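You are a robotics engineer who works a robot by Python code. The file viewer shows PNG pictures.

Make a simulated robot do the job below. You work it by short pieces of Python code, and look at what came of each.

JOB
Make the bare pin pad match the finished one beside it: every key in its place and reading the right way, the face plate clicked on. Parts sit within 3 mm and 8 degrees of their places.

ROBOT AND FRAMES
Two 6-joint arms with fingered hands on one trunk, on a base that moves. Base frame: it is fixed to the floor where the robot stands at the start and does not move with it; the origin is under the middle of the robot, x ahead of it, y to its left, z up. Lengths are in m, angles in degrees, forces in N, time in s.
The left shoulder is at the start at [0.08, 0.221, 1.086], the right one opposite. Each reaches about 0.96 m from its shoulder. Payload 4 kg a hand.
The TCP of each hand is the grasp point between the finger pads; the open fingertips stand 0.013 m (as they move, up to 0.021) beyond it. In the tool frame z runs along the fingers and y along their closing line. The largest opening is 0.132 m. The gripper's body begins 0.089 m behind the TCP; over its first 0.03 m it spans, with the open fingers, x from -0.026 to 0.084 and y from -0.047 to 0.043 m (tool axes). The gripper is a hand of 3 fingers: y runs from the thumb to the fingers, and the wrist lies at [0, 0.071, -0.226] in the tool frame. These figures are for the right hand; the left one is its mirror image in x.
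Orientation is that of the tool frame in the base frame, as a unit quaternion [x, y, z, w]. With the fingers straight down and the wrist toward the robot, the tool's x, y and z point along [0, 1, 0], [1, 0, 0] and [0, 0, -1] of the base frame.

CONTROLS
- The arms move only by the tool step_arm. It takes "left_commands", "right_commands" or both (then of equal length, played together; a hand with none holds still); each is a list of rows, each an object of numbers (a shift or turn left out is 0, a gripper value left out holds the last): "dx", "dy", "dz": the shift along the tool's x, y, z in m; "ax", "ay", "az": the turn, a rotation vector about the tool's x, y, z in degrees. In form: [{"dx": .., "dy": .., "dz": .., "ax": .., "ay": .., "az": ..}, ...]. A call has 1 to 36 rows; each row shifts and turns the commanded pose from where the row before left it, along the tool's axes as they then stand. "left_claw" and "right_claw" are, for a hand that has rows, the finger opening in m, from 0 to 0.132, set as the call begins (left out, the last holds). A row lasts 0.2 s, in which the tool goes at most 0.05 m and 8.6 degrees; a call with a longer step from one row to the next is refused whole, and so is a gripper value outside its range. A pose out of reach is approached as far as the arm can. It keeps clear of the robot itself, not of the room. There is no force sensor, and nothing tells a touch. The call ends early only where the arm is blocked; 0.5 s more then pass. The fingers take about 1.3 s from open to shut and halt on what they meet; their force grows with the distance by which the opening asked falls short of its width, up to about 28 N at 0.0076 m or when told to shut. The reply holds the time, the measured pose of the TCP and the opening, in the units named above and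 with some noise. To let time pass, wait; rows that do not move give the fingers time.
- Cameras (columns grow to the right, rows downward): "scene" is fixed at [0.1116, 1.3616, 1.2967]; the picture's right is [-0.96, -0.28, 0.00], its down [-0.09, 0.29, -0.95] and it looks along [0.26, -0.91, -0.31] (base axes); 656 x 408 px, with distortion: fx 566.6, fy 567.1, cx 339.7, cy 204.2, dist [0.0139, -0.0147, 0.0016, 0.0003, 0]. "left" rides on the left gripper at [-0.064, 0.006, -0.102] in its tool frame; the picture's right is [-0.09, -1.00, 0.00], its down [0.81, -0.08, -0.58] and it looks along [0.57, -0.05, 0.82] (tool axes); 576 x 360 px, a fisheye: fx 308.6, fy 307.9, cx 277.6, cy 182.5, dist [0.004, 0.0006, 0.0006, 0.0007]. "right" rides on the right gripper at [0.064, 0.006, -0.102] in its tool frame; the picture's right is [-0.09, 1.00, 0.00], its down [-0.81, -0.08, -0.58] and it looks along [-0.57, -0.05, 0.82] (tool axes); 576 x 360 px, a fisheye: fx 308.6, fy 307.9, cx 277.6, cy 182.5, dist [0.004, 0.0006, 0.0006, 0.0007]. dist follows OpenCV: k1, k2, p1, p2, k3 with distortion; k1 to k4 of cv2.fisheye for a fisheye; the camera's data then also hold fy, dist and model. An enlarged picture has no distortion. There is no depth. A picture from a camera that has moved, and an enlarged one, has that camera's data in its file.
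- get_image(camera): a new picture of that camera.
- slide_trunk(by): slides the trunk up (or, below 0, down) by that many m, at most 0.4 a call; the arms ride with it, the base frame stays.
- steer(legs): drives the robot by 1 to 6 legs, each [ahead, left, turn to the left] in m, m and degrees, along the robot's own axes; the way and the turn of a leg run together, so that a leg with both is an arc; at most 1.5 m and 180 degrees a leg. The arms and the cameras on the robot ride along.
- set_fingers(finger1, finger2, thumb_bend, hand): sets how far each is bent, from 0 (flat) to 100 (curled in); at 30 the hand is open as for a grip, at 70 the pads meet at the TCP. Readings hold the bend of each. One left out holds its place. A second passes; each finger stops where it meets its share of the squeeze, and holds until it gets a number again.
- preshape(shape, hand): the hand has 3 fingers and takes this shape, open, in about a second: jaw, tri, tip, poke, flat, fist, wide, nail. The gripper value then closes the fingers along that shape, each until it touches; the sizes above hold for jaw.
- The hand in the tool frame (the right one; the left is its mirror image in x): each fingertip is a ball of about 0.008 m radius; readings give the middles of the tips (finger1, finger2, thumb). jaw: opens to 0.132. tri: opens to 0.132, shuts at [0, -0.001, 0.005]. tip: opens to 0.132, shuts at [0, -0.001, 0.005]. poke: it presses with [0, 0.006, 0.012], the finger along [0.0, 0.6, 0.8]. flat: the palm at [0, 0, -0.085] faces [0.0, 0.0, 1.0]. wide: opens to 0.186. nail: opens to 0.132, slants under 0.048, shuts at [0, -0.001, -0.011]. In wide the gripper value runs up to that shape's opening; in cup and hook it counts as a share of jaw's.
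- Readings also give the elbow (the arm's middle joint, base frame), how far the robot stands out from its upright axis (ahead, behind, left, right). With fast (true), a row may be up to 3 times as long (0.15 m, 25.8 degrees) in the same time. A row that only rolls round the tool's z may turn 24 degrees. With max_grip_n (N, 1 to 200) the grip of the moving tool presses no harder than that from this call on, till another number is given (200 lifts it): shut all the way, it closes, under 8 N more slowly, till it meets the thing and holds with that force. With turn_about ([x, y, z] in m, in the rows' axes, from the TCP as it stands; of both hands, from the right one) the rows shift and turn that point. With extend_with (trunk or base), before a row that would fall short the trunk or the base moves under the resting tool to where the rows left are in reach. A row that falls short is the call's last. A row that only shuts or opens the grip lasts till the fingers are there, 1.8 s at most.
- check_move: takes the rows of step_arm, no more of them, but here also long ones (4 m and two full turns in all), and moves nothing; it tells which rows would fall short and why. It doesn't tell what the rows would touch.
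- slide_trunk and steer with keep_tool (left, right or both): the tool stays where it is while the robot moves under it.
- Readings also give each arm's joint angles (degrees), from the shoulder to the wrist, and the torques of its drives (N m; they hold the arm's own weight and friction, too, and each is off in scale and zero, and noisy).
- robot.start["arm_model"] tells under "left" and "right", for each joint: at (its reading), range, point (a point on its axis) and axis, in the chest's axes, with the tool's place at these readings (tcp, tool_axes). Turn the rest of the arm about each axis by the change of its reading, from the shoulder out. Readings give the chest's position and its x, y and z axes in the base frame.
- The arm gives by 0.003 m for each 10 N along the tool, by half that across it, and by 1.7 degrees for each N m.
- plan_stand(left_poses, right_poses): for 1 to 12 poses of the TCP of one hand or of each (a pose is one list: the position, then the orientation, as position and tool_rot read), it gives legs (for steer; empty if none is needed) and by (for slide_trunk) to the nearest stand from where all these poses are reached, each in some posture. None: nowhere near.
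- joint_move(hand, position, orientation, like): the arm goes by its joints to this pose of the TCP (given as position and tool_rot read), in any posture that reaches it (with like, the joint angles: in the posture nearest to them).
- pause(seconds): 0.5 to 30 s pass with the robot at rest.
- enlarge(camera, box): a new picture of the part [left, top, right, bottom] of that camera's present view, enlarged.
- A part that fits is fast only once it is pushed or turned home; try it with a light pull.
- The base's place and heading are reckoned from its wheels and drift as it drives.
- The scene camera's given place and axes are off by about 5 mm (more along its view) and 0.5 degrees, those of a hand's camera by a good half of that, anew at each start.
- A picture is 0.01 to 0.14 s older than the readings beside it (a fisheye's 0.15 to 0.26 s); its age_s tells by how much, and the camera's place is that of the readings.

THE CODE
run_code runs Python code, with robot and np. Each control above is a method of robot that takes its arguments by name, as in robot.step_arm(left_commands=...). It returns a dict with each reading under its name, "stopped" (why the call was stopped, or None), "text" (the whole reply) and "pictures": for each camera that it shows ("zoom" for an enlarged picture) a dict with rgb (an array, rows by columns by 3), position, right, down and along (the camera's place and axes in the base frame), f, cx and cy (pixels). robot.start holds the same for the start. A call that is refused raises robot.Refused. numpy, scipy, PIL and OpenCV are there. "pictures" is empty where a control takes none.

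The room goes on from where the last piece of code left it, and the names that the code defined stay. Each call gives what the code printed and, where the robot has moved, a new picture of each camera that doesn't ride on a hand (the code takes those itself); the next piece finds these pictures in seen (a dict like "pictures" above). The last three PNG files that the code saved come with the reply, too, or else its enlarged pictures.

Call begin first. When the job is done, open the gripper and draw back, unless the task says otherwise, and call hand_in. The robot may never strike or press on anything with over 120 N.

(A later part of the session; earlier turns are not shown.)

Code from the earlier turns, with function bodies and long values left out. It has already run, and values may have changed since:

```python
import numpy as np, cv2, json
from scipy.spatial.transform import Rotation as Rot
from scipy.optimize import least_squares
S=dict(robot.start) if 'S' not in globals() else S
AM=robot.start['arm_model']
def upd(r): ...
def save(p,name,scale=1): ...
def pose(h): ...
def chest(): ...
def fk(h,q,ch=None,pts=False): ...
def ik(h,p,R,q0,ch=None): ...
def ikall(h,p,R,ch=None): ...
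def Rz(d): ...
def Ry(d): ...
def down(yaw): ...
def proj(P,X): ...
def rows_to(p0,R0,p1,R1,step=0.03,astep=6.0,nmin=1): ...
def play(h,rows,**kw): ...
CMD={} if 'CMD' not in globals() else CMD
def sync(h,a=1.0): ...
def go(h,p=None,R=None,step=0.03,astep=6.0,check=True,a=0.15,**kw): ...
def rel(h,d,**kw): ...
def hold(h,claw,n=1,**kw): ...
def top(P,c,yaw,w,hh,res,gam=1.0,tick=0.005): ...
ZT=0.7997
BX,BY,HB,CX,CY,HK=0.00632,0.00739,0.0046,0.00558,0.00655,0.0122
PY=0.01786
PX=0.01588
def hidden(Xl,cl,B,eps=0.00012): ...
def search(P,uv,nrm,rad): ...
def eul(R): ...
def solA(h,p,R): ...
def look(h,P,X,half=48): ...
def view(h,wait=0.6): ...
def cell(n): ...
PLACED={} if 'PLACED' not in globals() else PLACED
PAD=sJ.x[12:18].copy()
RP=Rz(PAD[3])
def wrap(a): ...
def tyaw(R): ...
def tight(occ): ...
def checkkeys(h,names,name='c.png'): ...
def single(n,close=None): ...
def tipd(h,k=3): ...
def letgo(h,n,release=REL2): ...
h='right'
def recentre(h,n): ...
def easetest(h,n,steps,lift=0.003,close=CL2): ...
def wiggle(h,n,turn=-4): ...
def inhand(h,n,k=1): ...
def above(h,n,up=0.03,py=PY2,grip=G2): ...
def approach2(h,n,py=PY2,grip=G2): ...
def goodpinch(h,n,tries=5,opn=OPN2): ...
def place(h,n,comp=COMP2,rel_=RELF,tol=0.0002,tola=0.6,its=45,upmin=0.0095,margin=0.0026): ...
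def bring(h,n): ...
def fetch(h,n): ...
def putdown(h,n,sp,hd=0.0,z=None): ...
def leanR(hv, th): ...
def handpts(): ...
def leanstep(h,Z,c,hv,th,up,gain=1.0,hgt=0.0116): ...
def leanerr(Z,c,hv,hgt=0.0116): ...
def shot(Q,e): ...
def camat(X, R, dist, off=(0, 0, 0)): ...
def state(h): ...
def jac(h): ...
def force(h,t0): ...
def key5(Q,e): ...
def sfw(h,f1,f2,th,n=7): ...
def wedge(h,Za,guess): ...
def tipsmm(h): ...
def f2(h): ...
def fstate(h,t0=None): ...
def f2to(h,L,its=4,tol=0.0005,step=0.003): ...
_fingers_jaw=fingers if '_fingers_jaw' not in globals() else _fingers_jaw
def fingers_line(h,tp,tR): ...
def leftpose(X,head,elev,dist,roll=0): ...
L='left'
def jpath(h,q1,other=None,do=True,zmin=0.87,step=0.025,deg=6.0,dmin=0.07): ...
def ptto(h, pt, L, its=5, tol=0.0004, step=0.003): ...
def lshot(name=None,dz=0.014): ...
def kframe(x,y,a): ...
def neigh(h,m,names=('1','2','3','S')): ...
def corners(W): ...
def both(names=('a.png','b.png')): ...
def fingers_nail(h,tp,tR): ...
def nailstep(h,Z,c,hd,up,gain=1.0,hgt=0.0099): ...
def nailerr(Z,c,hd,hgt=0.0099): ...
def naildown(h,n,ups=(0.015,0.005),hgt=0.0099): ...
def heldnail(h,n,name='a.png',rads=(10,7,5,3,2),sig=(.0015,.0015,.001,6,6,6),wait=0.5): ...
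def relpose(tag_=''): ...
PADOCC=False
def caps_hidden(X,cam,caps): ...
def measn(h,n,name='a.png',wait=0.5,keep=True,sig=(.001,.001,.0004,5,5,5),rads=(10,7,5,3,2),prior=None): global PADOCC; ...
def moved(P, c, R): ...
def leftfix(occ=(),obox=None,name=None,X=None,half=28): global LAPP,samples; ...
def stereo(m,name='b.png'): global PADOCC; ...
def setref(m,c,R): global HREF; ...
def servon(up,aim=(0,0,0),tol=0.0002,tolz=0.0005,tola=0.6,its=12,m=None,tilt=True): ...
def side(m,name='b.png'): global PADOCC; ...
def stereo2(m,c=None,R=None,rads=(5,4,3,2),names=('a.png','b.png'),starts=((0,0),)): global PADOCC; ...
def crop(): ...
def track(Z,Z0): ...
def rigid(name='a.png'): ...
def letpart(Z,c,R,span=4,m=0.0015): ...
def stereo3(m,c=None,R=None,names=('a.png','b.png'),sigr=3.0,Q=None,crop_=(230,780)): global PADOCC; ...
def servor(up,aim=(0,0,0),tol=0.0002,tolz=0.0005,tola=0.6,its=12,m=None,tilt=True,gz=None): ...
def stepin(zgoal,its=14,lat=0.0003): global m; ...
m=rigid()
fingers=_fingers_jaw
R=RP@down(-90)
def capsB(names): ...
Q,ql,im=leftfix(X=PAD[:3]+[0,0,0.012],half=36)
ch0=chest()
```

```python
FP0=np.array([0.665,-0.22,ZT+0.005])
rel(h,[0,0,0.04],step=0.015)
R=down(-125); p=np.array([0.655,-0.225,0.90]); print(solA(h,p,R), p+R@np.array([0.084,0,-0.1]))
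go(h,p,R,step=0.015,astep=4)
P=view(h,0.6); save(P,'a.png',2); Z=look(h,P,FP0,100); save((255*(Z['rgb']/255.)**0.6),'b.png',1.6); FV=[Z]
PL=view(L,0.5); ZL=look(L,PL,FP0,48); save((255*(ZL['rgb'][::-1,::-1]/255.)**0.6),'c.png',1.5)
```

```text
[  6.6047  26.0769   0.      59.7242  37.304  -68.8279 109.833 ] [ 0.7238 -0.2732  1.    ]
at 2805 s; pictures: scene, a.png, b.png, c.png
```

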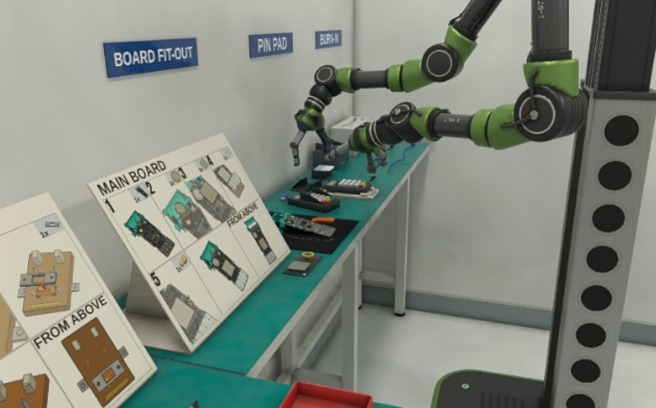

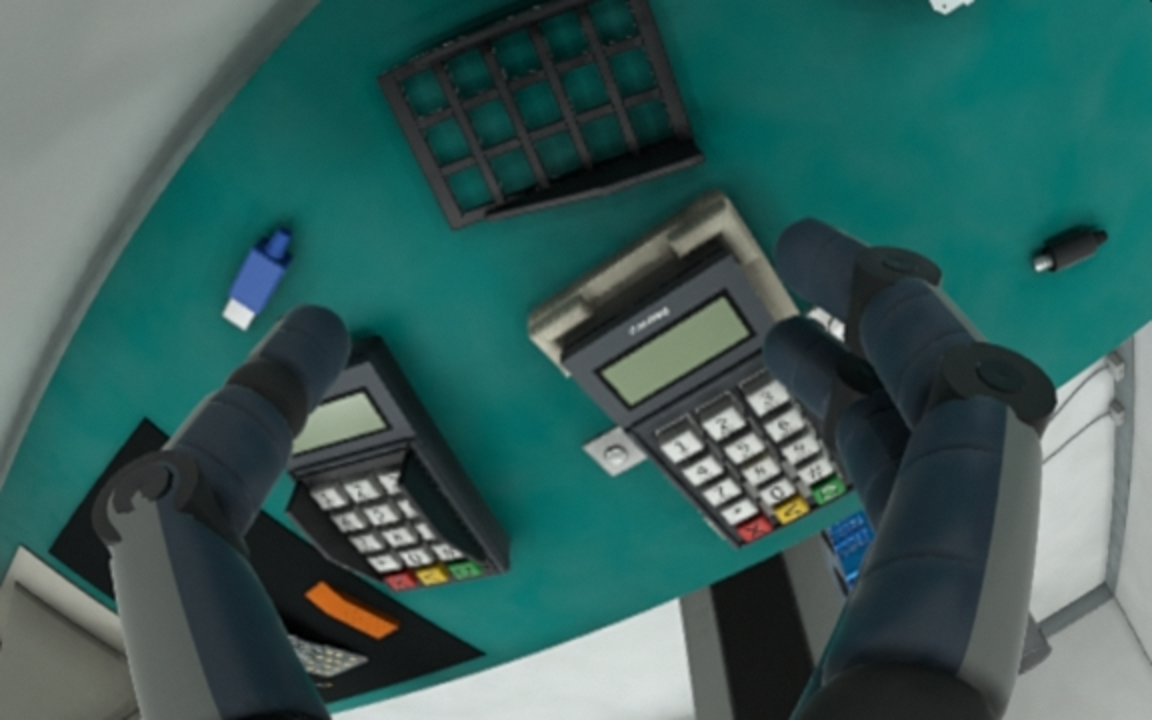

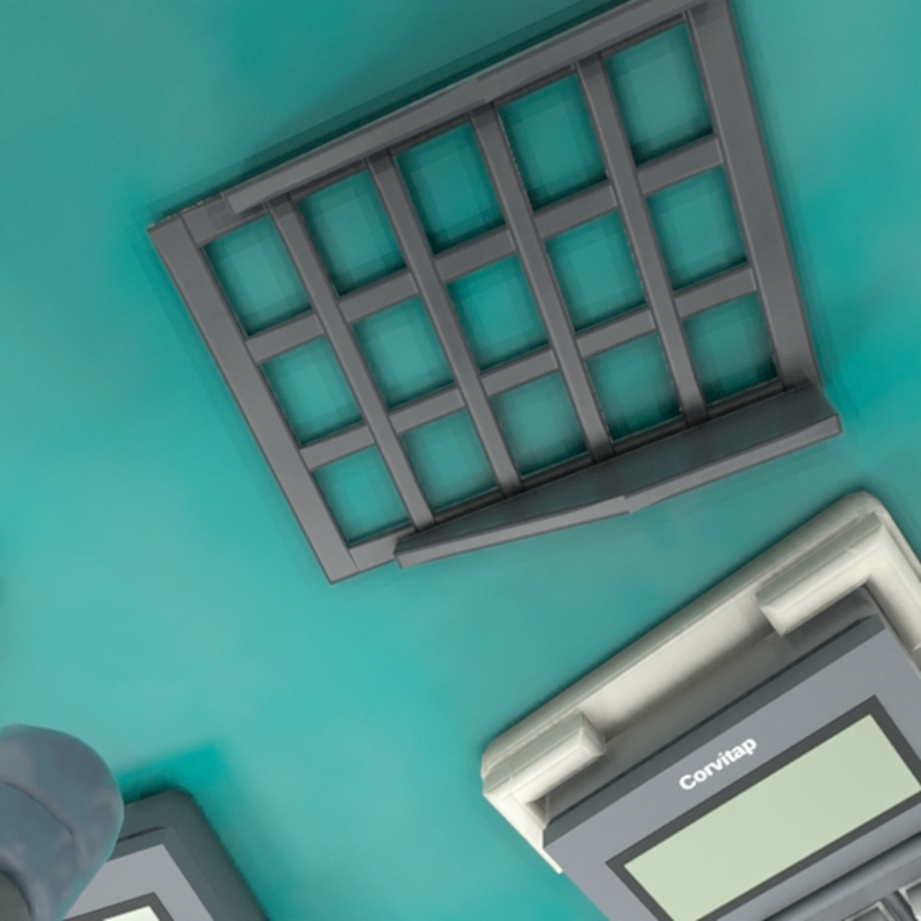

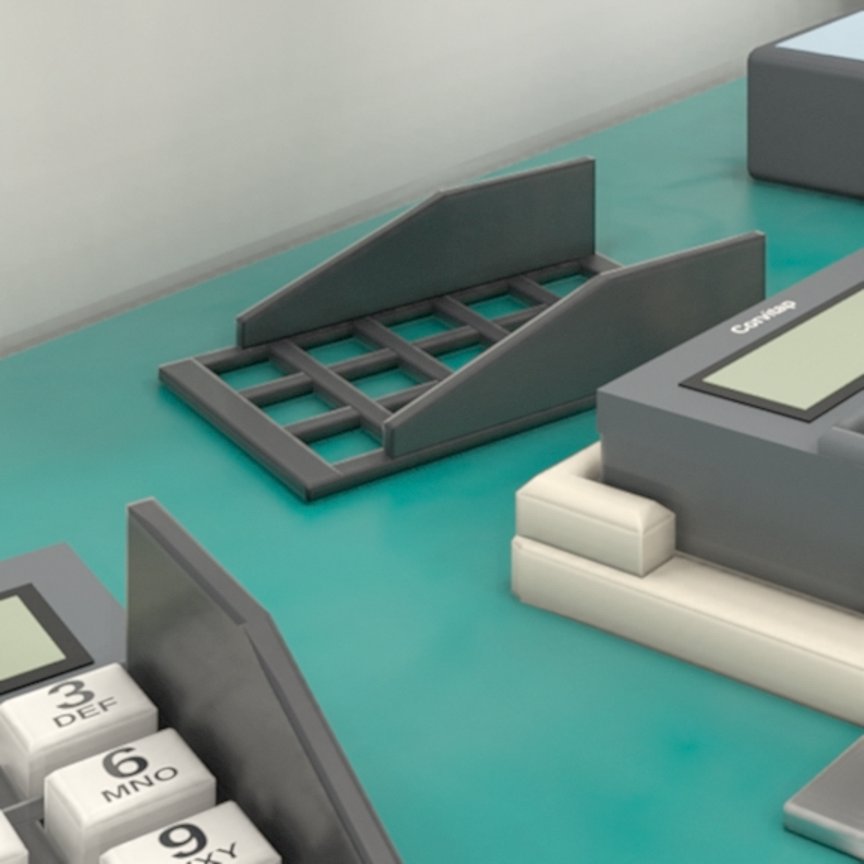

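```python
for R,p in ((down(-160),np.array([0.675,-0.225,0.885])),(down(-100),np.array([0.66,-0.225,0.885]))):
    print(solA(h,p,R), p+R@np.array([0.084,0,-0.1]))
    if (p+R@np.array([0.084,0,-0.1]))[0]>0.745: continue
    go(h,p,R,step=0.015,astep=4); P=view(h,0.6); FV.append(look(h,P,FP0+[0.01,0,0],110))
for i,Z in enumerate(FV): save(top(Z,np.array([0.675,-0.225,ZT+0.0018]),-105,0.09,0.11,0.00012,gam=0.55),'abc'[i]+'.png')
```

```text
[  3.0328  24.8576   0.      59.1355  19.7455 -48.0238 148.4626] [ 0.7037 -0.3039  0.985 ]
[  7.3969  35.0148   0.      42.2311  40.9132 -78.5763  83.6756] [ 0.7427 -0.2396  0.985 ]
at 2812 s; pictures: scene, a.png, b.png, c.png
```

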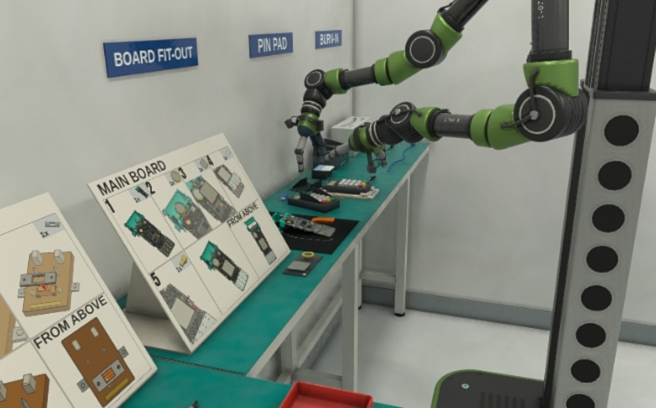

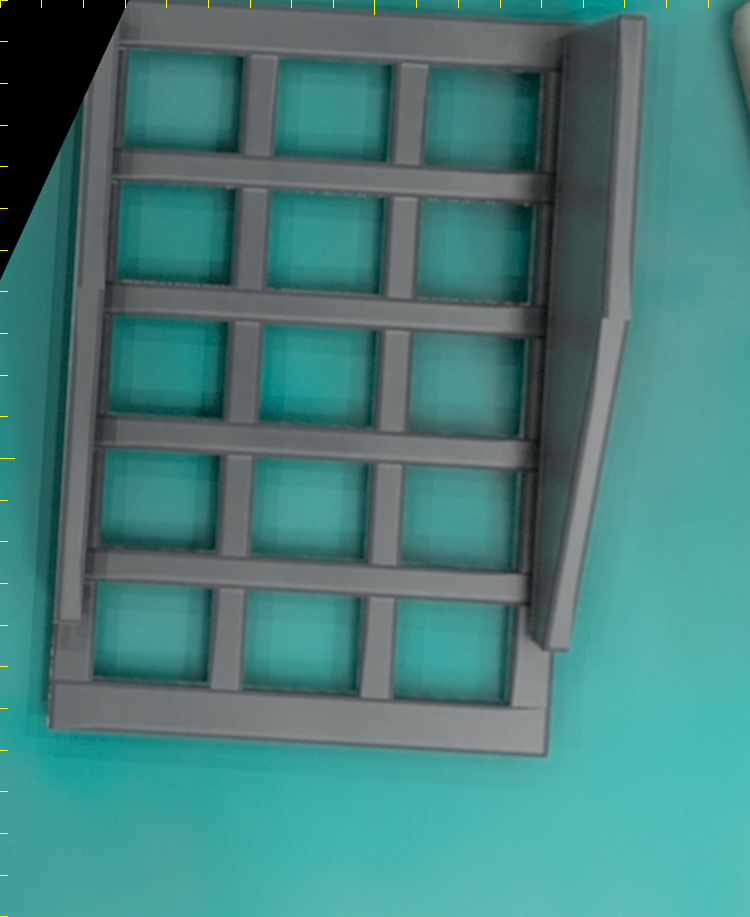

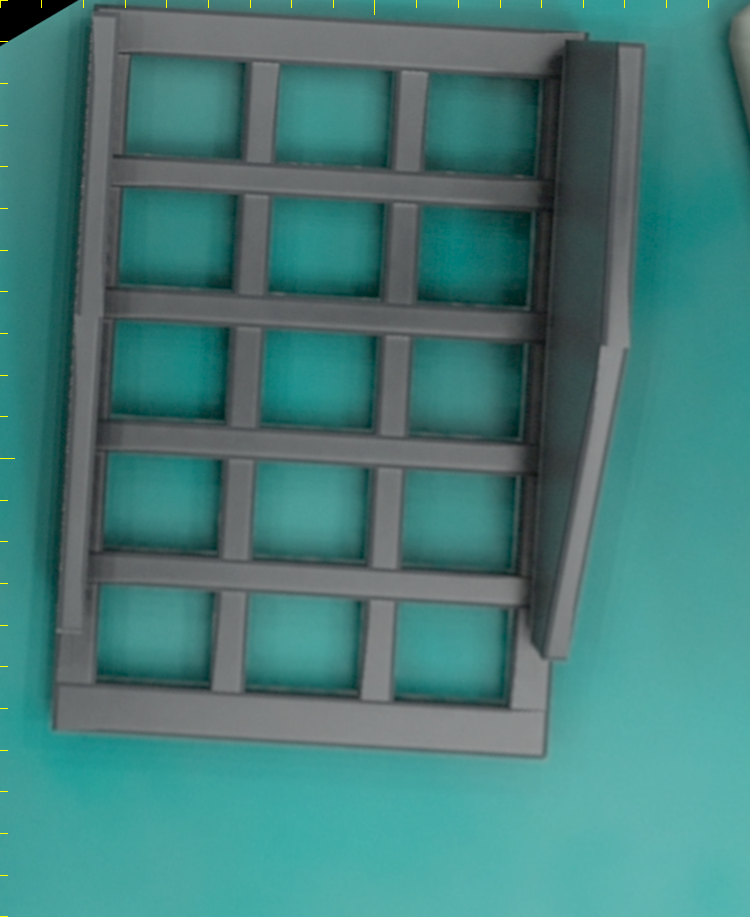

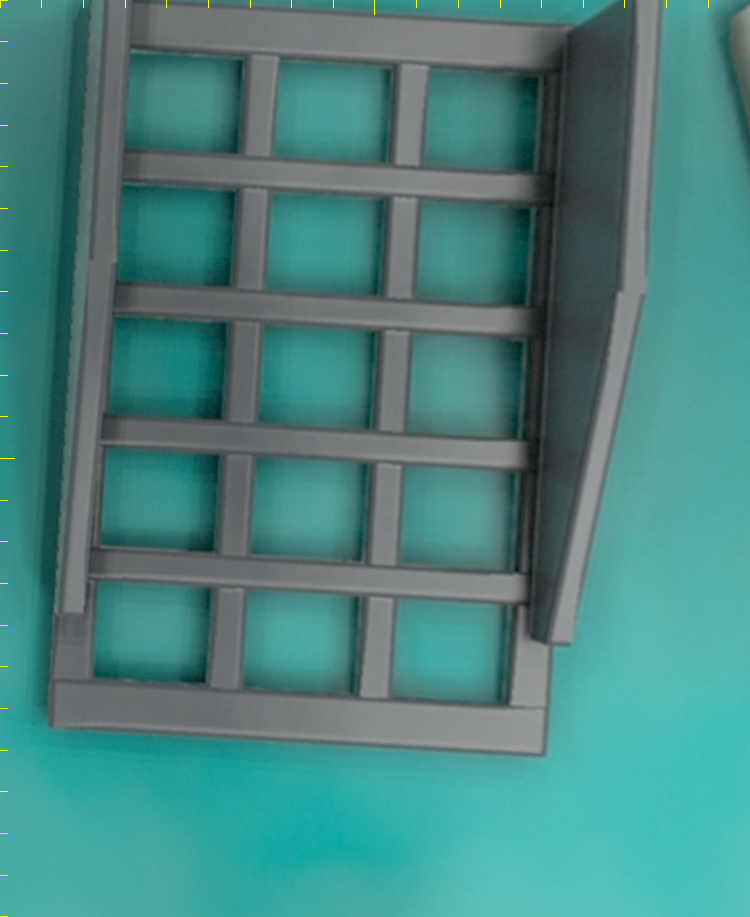

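```python
src='''
FPD=dict(L=0.0435,W=0.0298,t=0.002,hx=0.006,hy=0.007,wi=0.0272,wo=0.0297,H=0.021,x1=0.0425,x2=0.0095,x3=-0.031,h3=0.006) if 'FPD' not in globals() else FPD
def fp_boxes(D):
    B=[]; t=D['t']
    xs=[(-D['L'],-2*PX-D['hx'])]+[(k*PX+D['hx'],(k+1)*PX-D['hx']) for k in (-2,-1,0,1)]+[(2*PX+D['hx'],D['L'])]
    for a,b in xs: B.append((a,b,-D['W'],D['W'],0,t))
    for a,b in ((-D['W'],-PY-D['hy']),(-PY+D['hy'],-D['hy']),(D['hy'],PY-D['hy']),(PY+D['hy'],D['W'])): B.append((-D['L'],D['L'],a,b,0,t))
    for s in (1,-1):
        a,b=sorted((s*D['wi'],s*D['wo'])); B.append((D['x2'],D['x1'],a,b,0,D['H']))
        g=np.linspace(D['x3'],D['x2'],9)
        for u,v in zip(g,g[1:]): B.append((u,v,a,b,0,D['h3']+(D['H']-D['h3'])*(u-D['x3'])/(D['x2']-D['x3'])))
    return B
def fp_edges(D):
    # segments with the normals of their two faces and a group name
    E=[]; t=D['t']; Z_=np.array([0,0,1.])
    for i in range(-2,3):
        for j in (-1,0,1):
            cx,cy=i*PX,j*PY
            for z,nz in ((0,-1),(t,1)):
                for s in (1,-1):
                    E.append(((cx+s*D['hx'],cy-D['hy'],z),(cx+s*D['hx'],cy+D['hy'],z),(-s,0,0),(0,0,nz),'hole',8))
                    E.append(((cx-D['hx'],cy+s*D['hy'],z),(cx+D['hx'],cy+s*D['hy'],z),(0,-s,0),(0,0,nz),'hole',7))
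    for z,nz in ((0,-1),(t,1)):
        for s in (1,-1):
            E.append(((s*D['L'],-D['W'],z),(s*D['L'],D['W'],z),(s,0,0),(0,0,nz),'out',36))
            E.append(((-D['L'],s*D['W'],z),(D['L'] if nz<0 else D['x3'],s*D['W'],z),(0,s,0),(0,0,nz),'out',50 if nz<0 else 8))
    sl=np.array([-(D['H']-D['h3']),0,D['x2']-D['x3']]); sl/=np.linalg.norm(sl)
    for s in (1,-1):
        for y,ny in ((s*D['wo'],s),(s*D['wi'],-s)):
            E.append(((D['x2'],y,D['H']),(D['x1'],y,D['H']),(0,ny,0),(0,0,1),'wing',22))
            E.append(((D['x3'],y,D['h3']),(D['x2'],y,D['H']),(0,ny,0),tuple(sl),'wing',26))
            E.append(((D['x1'],y,t+0.001),(D['x1'],y,D['H']),(0,ny,0),(1,0,0),'wing',12))
            E.append(((D['x3'],y,t),(D['x3'],y,D['h3']),(0,ny,0),(-1,0,0),'wing',3))
    return E
def fp_pts(D):
    X=[];T=[];N1=[];N2=[];G=[]
    for a,b,n1,n2,g,k in fp_edges(D):
        a=np.array(a);b=np.array(b); L_=np.linalg.norm(b-a); m_=min(0.0012/L_,0.3)
        for s in np.linspace(m_,1-m_,k): X.append(a+(b-a)*s); T.append((b-a)/L_); N1.append(n1); N2.append(n2); G.append(g)
    return np.array(X),np.array(T),np.array(N1,float),np.array(N2,float),np.array(G)
def fp_vis(D,pts,c,R,cam,occ=(),groups=('hole','out','wing')):
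    X,T,N1,N2,G=pts; cl=R.T@(cam-c); v=cl-X; f1=(N1*v).sum(1); f2=(N2*v).sum(1)
    ok=(f1*f2<0)&np.isin(G,groups); ok&=~hidden(X,cl,fp_boxes(D),eps=0.00015)
    if len(occ) or PADOCC: ok&=~caps_hidden(c+X@R.T,cam,occ)
    return ok
def fp_over(P,D,c,R,occ=(),scale=1.5,gam=0.55,groups=('hole','out','wing'),im=None):
    if im is None:
        im=cv2.resize(np.asarray(P['rgb']).astype(np.uint8),None,fx=scale,fy=scale,interpolation=cv2.INTER_CUBIC); im=(255*(im/255.)**gam).astype(np.uint8)
    pts=fp_pts(D); ok=fp_vis(D,pts,c,R,np.array(P['position']),occ,groups)
    for u,v in (proj(P,c+pts[0][ok]@R.T)+0.5)*scale-0.5: cv2.circle(im,(int(round(u)),int(round(v))),1,(255,0,0),-1)
    return im
def fp_fit(views,c,R,sig,D=None,occ=(),rads=(10,7,5,3,2),free=(),percam=0,groups=('hole','out','wing'),prior=None):
    D=dict(FPD if D is None else D); c=np.array(c,float); cp,Rp=(c.copy(),R.copy()) if prior is None else prior; sg=np.r_[sig[:3],np.radians(sig[3:])]; off=np.zeros((len(views),3))
    for rad in rads:
        pts=fp_pts(D); M=[]
        for k,P in enumerate(views):
            ok=fp_vis(D,pts,c,R,np.array(P['position']),occ,groups); uv=proj(P,c+off[k]+pts[0]@R.T); H_,W_=P['rgb'].shape[:2]; ok&=(uv[:,0]>4)&(uv[:,0]<W_-5)&(uv[:,1]>4)&(uv[:,1]<H_-5); uv=uv[ok]
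            t=proj(P,c+off[k]+(pts[0][ok]+pts[1][ok]*1e-4)@R.T)-uv; t/=np.linalg.norm(t,axis=1)[:,None]+1e-12; nn=np.c_[-t[:,1],t[:,0]]; d,g=search(P,uv,nn,rad); M.append((P,ok,uv+nn*d[:,None],nn,np.clip((g-2.5)/6,0,1)))
        nf=len(free)
        def raw(x):
            X=fp_pts({**D,**{k:D[k]+x[6+i] for i,k in enumerate(free)}})[0] if nf else pts[0]; RR=Rot.from_rotvec(x[3:6]).as_matrix()@R; o=off+(x[6+nf:].reshape(-1,3) if percam else 0)
            return np.concatenate([((proj(P,c+x[:3]+o[k]+X[ok]@RR.T)-tg)*nn).sum(1) for k,(P,ok,tg,nn,w) in enumerate(M)]),RR,o
        w=np.concatenate([m_[4] for m_ in M]); s_=max(0.6,rad/4)
        def f(x):
            r,RR,o=raw(x); r=r*w; r=np.sign(r)*s_*np.sqrt(np.log1p((r/s_)**2))
            return np.r_[r/2.0,(c+x[:3]-cp)/sg[:3],Rot.from_matrix(RR@Rp.T).as_rotvec()/sg[3:],x[6:6+nf]/0.002,(o/percam).ravel() if percam else []]
        N=6+nf+(3*len(views) if percam else 0); s=least_squares(f,np.zeros(N),x_scale=[1e-3]*3+[0.05]*3+[1e-3]*(N-6),max_nfev=15); res,R2,o=raw(s.x)
        c=c+s.x[:3]; R=R2; off=o if percam else off
        for i,k in enumerate(free): D[k]+=s.x[6+i]
    return c,R,dict(inl=round(float(np.mean((np.abs(res)<0.8)&(w>0.1))),2),n=len(res),D=D,off=off,sd=(np.sqrt(np.diag(np.linalg.inv(s.jac.T@s.jac)))[:6]*np.r_[[1e3]*3,[57.3]*3]).round(2))
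'''
open('lib23.py','w').write(src); exec(src)
import time; t0=time.time()
c,R,q=fp_fit(FV,np.array([0.6789,-0.2356,ZT-0.0004]),Rz(-108.2),np.array([.003,.003,.001,0.3,0.3,3]),percam=0.0007,rads=(6,4,3),groups=('hole','out'))
c,R,q=fp_fit(FV,c,R,np.array([.003,.003,.001,0.3,0.3,3]),percam=0.0007,rads=(8,6,4,3,2),free=('L','W','t','hx','hy','wi','wo','H','x1','x2','x3','h3'))
print(c,eul(R),q['inl'],q['n'],q['off']*1e3,{k:round(v*1e3,2) for k,v in q['D'].items()},time.time()-t0)
save(fp_over(FV[1],q['D'],c+q['off'][1],R),'a.png'); save(fp_over(FV[2],q['D'],c+q['off'][2],R),'b.png'); save(fp_over(ZL,q['D'],c,R)[::-1,::-1],'c.png')
```

```text
[ 0.6788 -0.2359  0.8022] [-108.3824   -0.0235    0.164 ] 0.86 2054 [[ 0.0406 -0.3458  0.7952]
 [-0.0305  0.6332 -0.7687]
 [-0.0164 -0.2736  0.4247]] {'L': np.float64(43.48), 'W': np.float64(30.16), 't': np.float64(0.27), 'hx': np.float64(6.53), 'hy': np.float64(7.52), 'wi': np.float64(27.06), 'wo': np.float64(30.04), 'H': np.float64(17.71), 'x1': np.float64(42.97), 'x2': np.float64(7.97), 'x3': np.float64(-30.06), 'h3': np.float64(-3.51)} 21.419070959091187
at 2812 s; pictures: a.png, b.png, c.png
```

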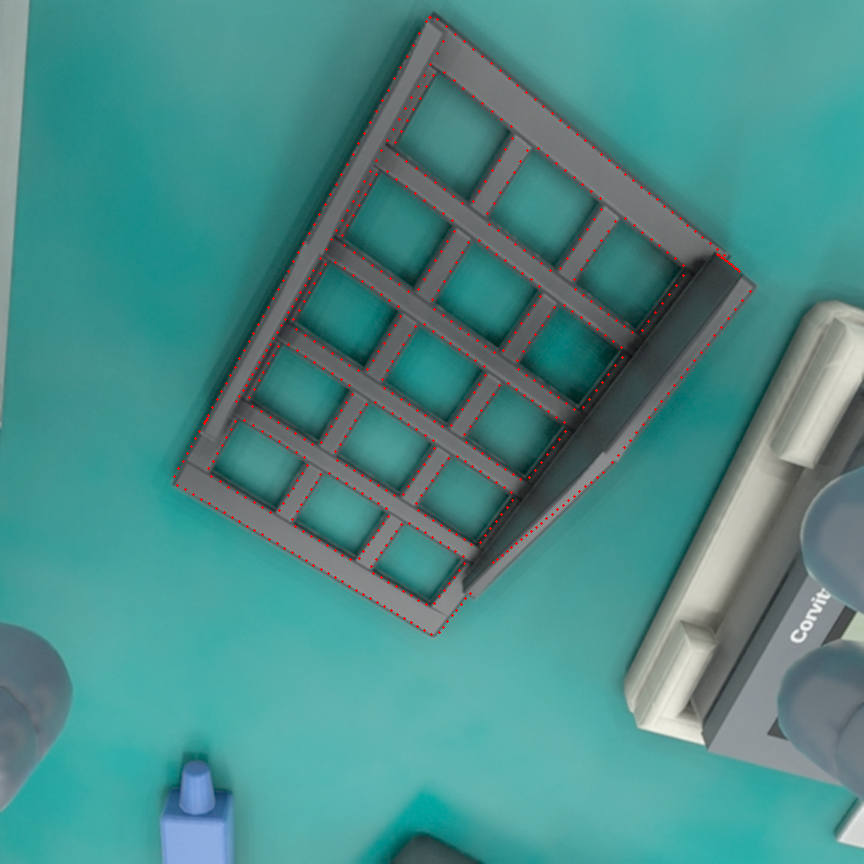

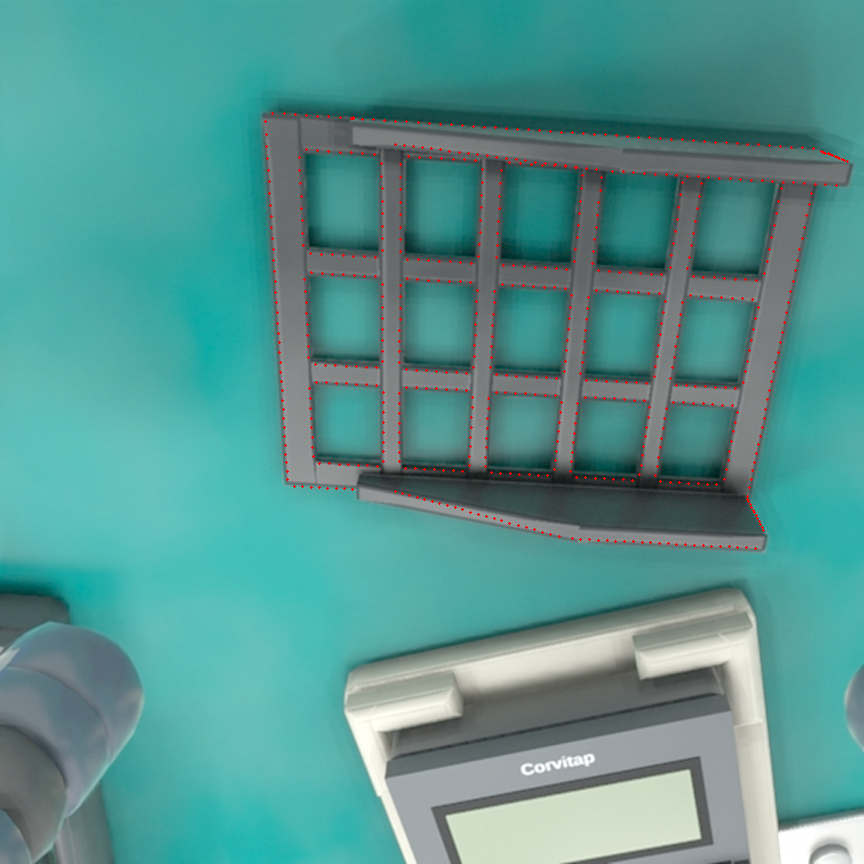

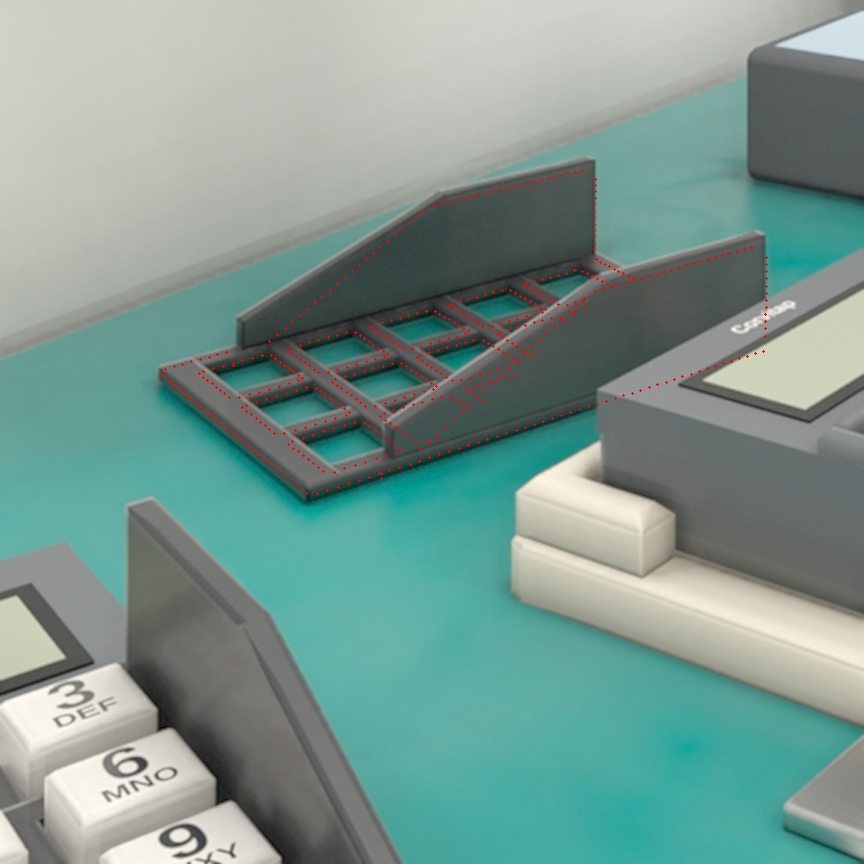

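```python
FPC=np.array([0.6788,-0.2359,ZT-0.0005]); FPH=-108.4
FPD.update(L=0.0435,W=0.030,t=0.0024,hx=0.0061,hy=0.0071,wi=0.0272,wo=0.030,H=0.020,x1=0.043,x2=0.008,x3=-0.030,h3=0.0068)
def sweep(p,yaws,q):
    out=[]
    for y in yaws:
        q,e=ik('right',np.array(p),down(y),q); pp,RR,PP=fk('right',q,pts=True); out.append((y,np.round(q).astype(int).tolist(),round(e*1e3,1)))
    return out,q
q0=np.array(S['right_joint angles'])
for p in ((0.50,-0.30,0.90),(0.52,-0.30,0.88)):
    o,q=sweep(p,np.arange(-100,163,26.2),q0); print(p); [print('  ',x) for x in o]
Rg=down(FPH-90); pg=FPC+Rz(FPH)@np.array([0.022,0,0.0145])-Rg@np.array([0,0,0.005]); print(pg,[np.round(ik('right',pg+[0,0,dz],Rg,q)[0]) for dz in (0,0.05)])
print('left',fk('left',S['left_joint angles'],pts=True)[2][3:],pose('left')[0])
```

```text
(0.5, -0.3, 0.9)
   (np.float64(-100.0), [20, 8, 0, 85, 40, -99, 85], np.float64(0.0))
   (np.float64(-73.8), [18, 13, 0, 79, 35, -113, 63], np.float64(0.0))
   (np.float64(-47.599999999999994), [15, 13, 0, 76, 24, -115, 41], np.float64(33.2))
   (np.float64(-21.39999999999999), [12, 13, 0, 74, 8, -115, 13], np.float64(55.9))
   (np.float64(4.800000000000011), [9, 13, 0, 74, -11, -115, -18], np.float64(53.7))
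   (np.float64(31.0), [6, 13, 0, 76, -26, -115, -45], np.float64(27.3))
   (np.float64(57.20000000000002), [2, 12, 0, 80, -36, -111, -67], np.float64(0.0))
   (np.float64(83.40000000000003), [1, 7, 0, 87, -40, -96, -88], np.float64(0.0))
   (np.float64(109.60000000000002), [2, 2, 0, 92, -37, -80, -109], np.float64(0.0))
   (np.float64(135.8), [4, -2, 0, 97, -27, -65, -135], np.float64(0.0))
   (np.float64(162.0), [9, -4, 0, 99, -7, -56, -169], np.float64(0.0))
(0.52, -0.3, 0.88)
   (np.float64(-100.0), [19, 11, 0, 78, 40, -95, 82], np.float64(0.0))
   (np.float64(-73.8), [18, 16, 0, 71, 34, -109, 61], np.float64(0.0))
   (np.float64(-47.599999999999994), [15, 20, 0, 64, 23, -115, 38], np.float64(14.1))
   (np.float64(-21.39999999999999), [11, 25, 0, 53, 7, -115, 12], np.float64(34.2))
   (np.float64(4.800000000000011), [8, 24, 0, 55, -10, -115, -16], np.float64(32.9))
   (np.float64(31.0), [5, 20, 0, 65, -25, -115, -41], np.float64(9.8))
   (np.float64(57.20000000000002), [2, 16, 0, 72, -35, -107, -64], np.float64(0.0))
   (np.float64(83.40000000000003), [1, 11, 0, 79, -40, -93, -85], np.float64(0.0))
   (np.float64(109.60000000000002), [2, 5, 0, 85, -38, -77, -107], np.float64(0.0))
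   (np.float64(135.8), [4, 1, 0, 90, -28, -62, -133], np.float64(0.0))
   (np.float64(162.0), [9, -1, 0, 92, -8, -52, -168], np.float64(0.0))
[ 0.6719 -0.2568  0.8202] [array([   1.,   29.,    0.,   40.,  -21.,  -32., -149.]), array([   1.,   25.,    0.,   57.,  -16.,  -44., -155.])]
left [array([0.0271, 0.2529, 1.138 ]), array([0.1176, 0.1968, 1.0921]), array([0.3147, 0.0746, 1.0749]), array([0.3768, 0.0572, 1.0476])] [ 0.472  -0.0541  0.9499]
at 2812 s; pictures: none, as the robot has not moved
```

```python
src='''
def swingpts(y0,y1,p=(0.54,-0.31,0.90),th=14):
    W=[]
    for y in np.linspace(y0,y1,int(abs(y1-y0)/6)+2):
        t=th*np.cos(np.radians(np.clip((y+10)*90/85,-90,90)))**1; W.append((np.array(p),Rz(-10)@Ry(-t)@Rz(10)@down(y)))
    return W
def follow(h,W,do=True):
    q=np.array(S[h+'_joint angles'],float); Q=[]
    for p,R in W:
        q,e=ik(h,p,R,q); Q.append(q)
        if e>1e-3: print('unreachable',np.round(q),e); return False
    Q=np.array(Q); print('joints lo',Q.min(0).round(),'hi',Q.max(0).round())
    if not do: return True
    rows=[]; W=[CMD[h]]+W
    for a,b in zip(W,W[1:]): rows+=rows_to(a[0],a[1],b[0],b[1],0.03,7.5)
    r=play(h,rows)
    if r['stopped']: sync(h); raise RuntimeError('stopped')
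    CMD[h]=(W[-1][0].copy(),W[-1][1].copy()); sync(h,0.15); return True
'''
open('lib23.py','a').write(src); exec(src)
go(h,np.array([0.62,-0.27,0.90]),down(-100),step=0.015); go(h,np.array([0.54,-0.31,0.90]),down(-100),step=0.02)
W=swingpts(-100,140)
if follow(h,W,False): follow(h,W)
print(S['right_joint angles'],pose(h)[0],S['chest position'])
```

```text
unreachable [  15.   16.    0.   76.   19. -115.   29.] 0.004068793810196169
[19.6, 14.4, 0.0, 77.1, 39.5, -97.1, 83.6] [ 0.5385 -0.3108  0.8994] [0.0021, -0.0016, 1.5089]
at 2815 s; pictures: scene
```

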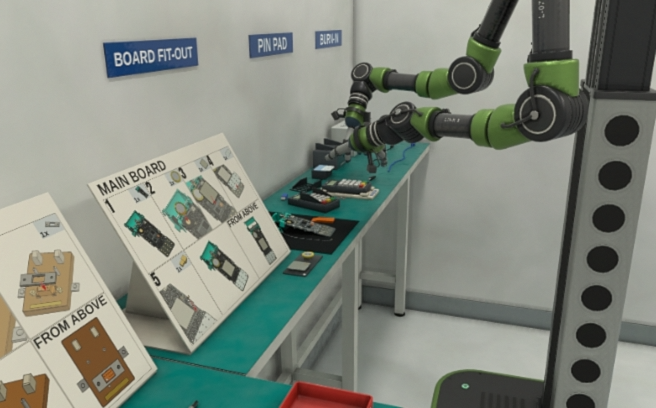

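```python
W=swingpts(-100,140,th=23)
if follow(h,W,False): follow(h,W)
print(S['right_joint angles'],pose(h)[0],S['chest position'])
```

```text
joints lo [   2.    4.    0.   75.  -40. -112. -141.] hi [ 19.  16.   0.  90.  40. -62.  84.]
joints lo [   2.    4.    0.   75.  -40. -112. -141.] hi [ 19.  16.   0.  90.  40. -62.  84.]
[6.1, 4.0, 0.0, 90.3, -24.0, -61.7, -140.9] [ 0.5415 -0.3097  0.8979] [0.0023, -0.0012, 1.5089]
at 2825 s; pictures: scene
```

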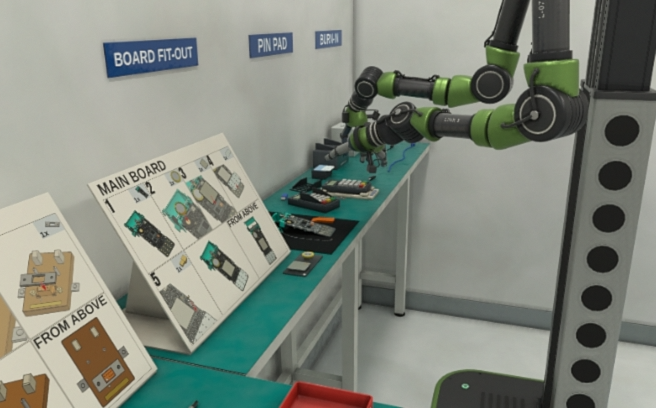

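```python
src='''
GP=np.array([0.022,0,0.0145]); GT=np.array([0,-0.0005,0.0045])
def fp_see(c,R,name='a.png',flat=True,half=120,rads=(10,7,5,3,2),groups=('hole','out')):
    P=view(h,0.5); Z=look(h,P,c+R@np.array([0.008,0,0.004]),half); occ=fingers(h,Z['tp'],Z['tR'])
    c,R,q=fp_fit([Z],c,R,np.array([.003,.003,.0005,0.05,0.05,3]) if flat else np.array([.002,.002,.002,3,3,3]),occ=occ,rads=rads,groups=groups)
    if name: save(fp_over(Z,FPD,c,R,occ),name)
    loc=R.T@(Z['tp']+Z['tR']@GT-c)-GP
    print('  plate',c,eul(R).round(1),'grip point off',(loc*1e3).round(2),'rel yaw %.1f'%wrap(tyaw(Z['tR'])-eul(R)[0]),q['inl'],q['n']); return Z,c,R,loc,q
def lview(X,half=40,name='b.png',gam=0.55,scale=1.5):
    PL=view(L,0.5); ZL=look(L,PL,X,half); save((255*(ZL['rgb'][::-1,::-1]/255.)**gam),name,scale); return ZL
'''
open('lib23.py','a').write(src); exec(src)
Rg=down(FPH-90); pg=FPC+Rz(FPH)@GP-Rg@GT
go(h,np.r_[pg[:2],0.89],Rg,step=0.015,astep=3,right_claw=0.070); go(h,pg+[0,0,0.04],Rg,step=0.01)
Z,c,R,loc,q=fp_see(FPC,Rz(FPH)); ZL=lview(pg+[0,0,0.025],60); print(tipsmm(h))
```

```text
plate [ 0.6793 -0.2351  0.8012] [-108.3    0.     0. ] grip point off [-0.11  0.93 38.61] rel yaw -90.1 0.38 526
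[[11.8, 41.4, 5.1], [-11.7, 42.4, 5.0], [-0.1, -43.4, 4.2]]
at 2830 s; pictures: scene, a.png, b.png
```

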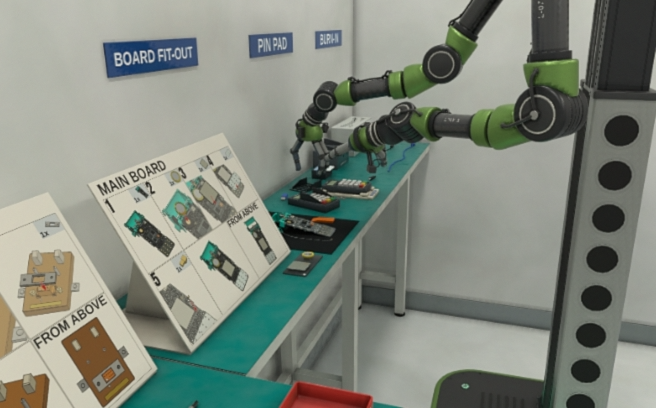

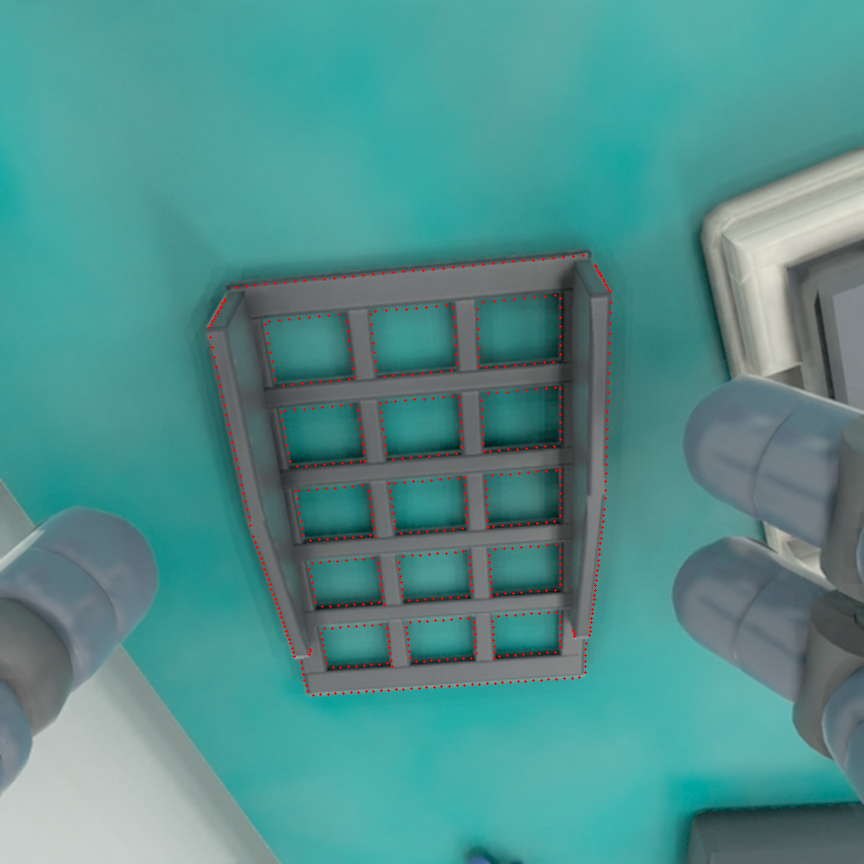

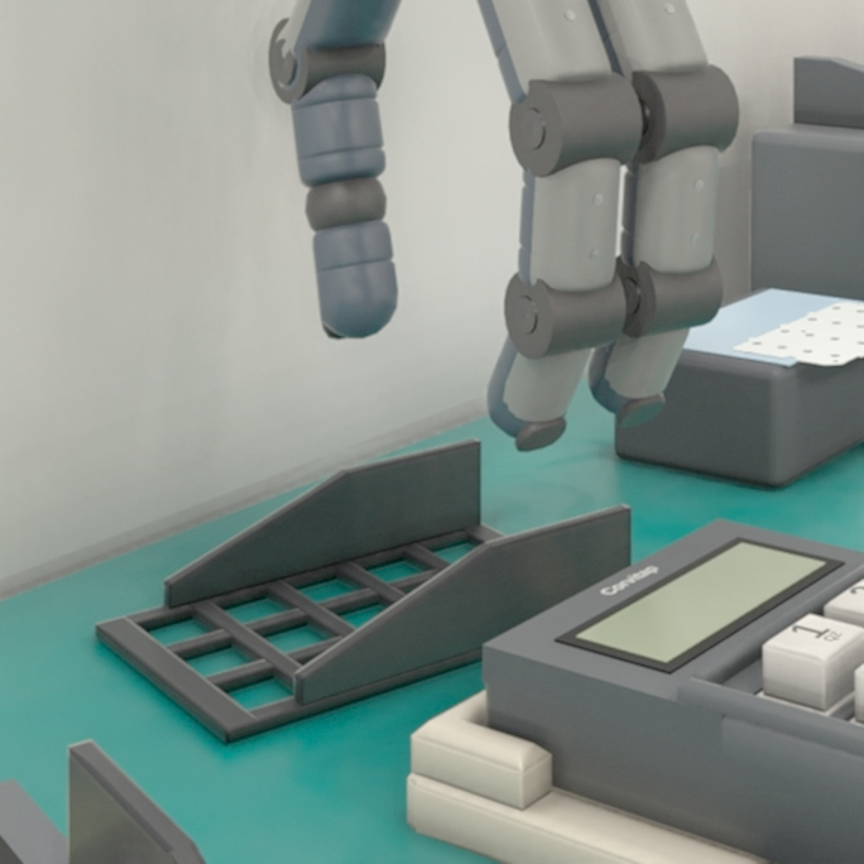

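```python
for up in (0.022,0.010,0.003,0.0):
    rel(h,-R@(loc-[0,0,up]),step=0.004); Z,c,R,loc,q=fp_see(c,R)
for i in range(4):
    if abs(loc[1])<0.0006 and abs(loc[2])<0.001: break
    rel(h,-0.6*R@loc,step=0.002); Z,c,R,loc,q=fp_see(c,R)
ZL=lview(pg+[0,0,0.01],48); print(CMD[h][0]-pose(h)[0])
```

```text
plate [ 0.6788 -0.2356  0.8012] [-108.3    0.     0. ] grip point off [ 0.97 -1.58 21.77] rel yaw -90.1 0.39 528
  plate [ 0.6801 -0.2359  0.8006] [-108.4    0.     0. ] grip point off [ 0.63 -0.17 10.15] rel yaw -90.2 0.37 522
  plate [ 0.6794 -0.2356  0.7998] [-108.3    0.     0. ] grip point off [-1.22  0.68  4.26] rel yaw -90.2 0.4 522
  plate [ 0.6795 -0.2346  0.8001] [-108.4    0.     0. ] grip point off [0.42 0.02 0.66] rel yaw -90.1 0.62 522
[-0.0004 -0.0003  0.0006]
at 2836 s; pictures: scene, a.png, b.png
```

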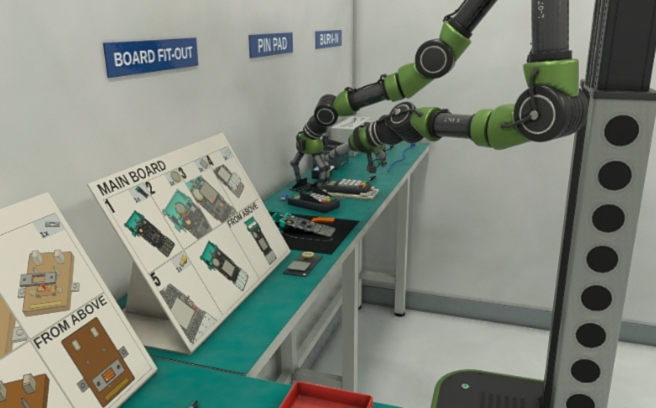

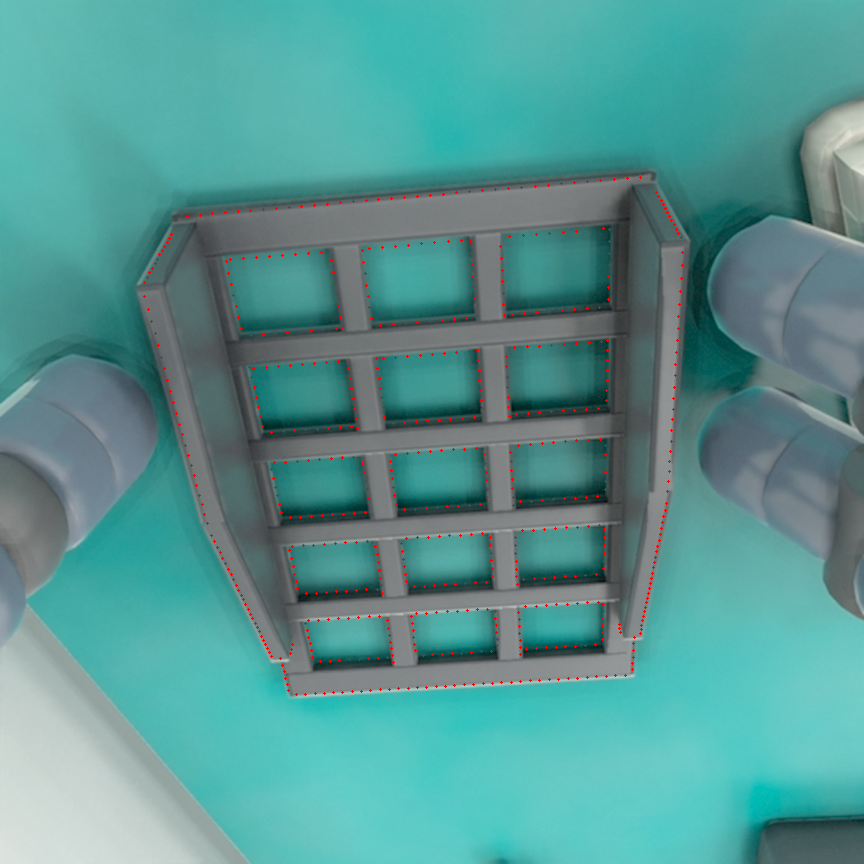

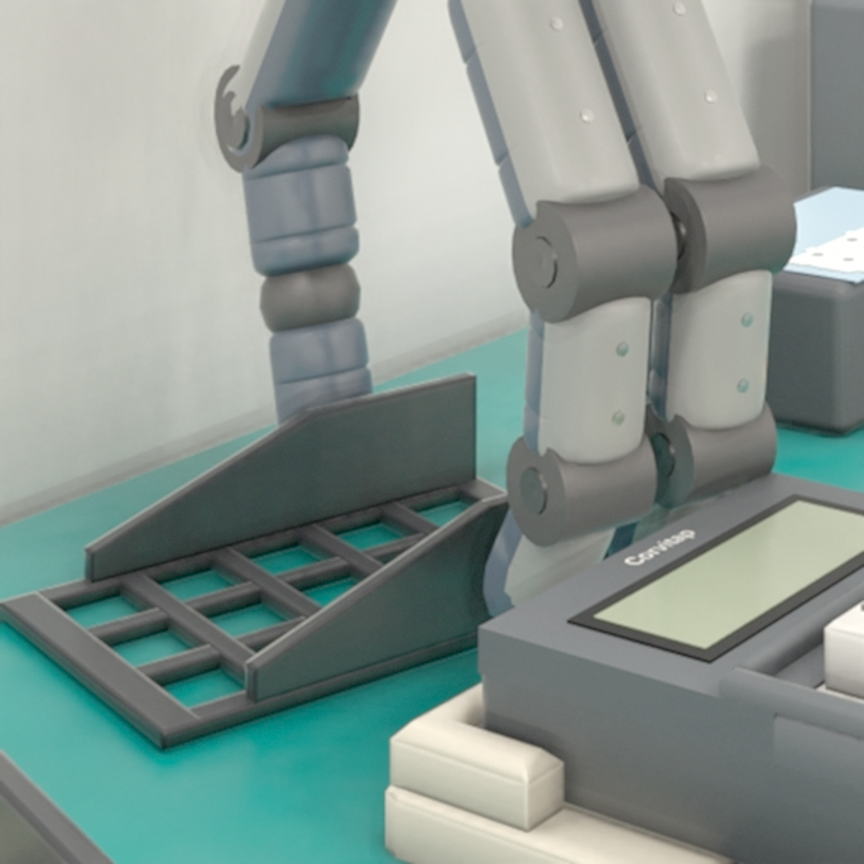

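```python
ZP0=Z; HP=(Z['tR'].T@(c-Z['tp']),Z['tR'].T@R)
hold(h,0.0,max_grip_n=12); print(tipsmm(h),S['right_finger_gap'])
upd(robot.pause(seconds=1)); print(tipsmm(h),S['right_finger_gap'])
Z,c,R,loc,q=fp_see(c,R)
rel(h,[0,0,0.006],step=0.002); Z,c,R,loc,q=fp_see(c+[0,0,0.006],R,flat=False); print(tipsmm(h),S['right_finger_gap'])
ZL=lview(pg+[0,0.02,0.0],48)
```

```text
[[11.3, 36.3, 4.9], [-11.9, 35.7, 5.6], [0.0, -35.9, 3.6]] 0.0558
[[11.3, 36.3, 4.9], [-11.9, 35.7, 5.6], [0.0, -35.9, 3.6]] 0.0557
  plate [ 0.6792 -0.235   0.8006] [-108.4    0.    -0. ] grip point off [0.04 0.16 0.03] rel yaw -90.1 0.67 522
  plate [ 0.6785 -0.2361  0.8076] [-108.2   -0.1    0.1] grip point off [-0.71  0.46 -1.22] rel yaw -90.2 0.68 522
[[11.3, 36.3, 4.9], [-11.9, 35.7, 5.6], [0.0, -35.9, 3.6]] 0.0557
at 2841 s; pictures: scene, a.png, b.png
```

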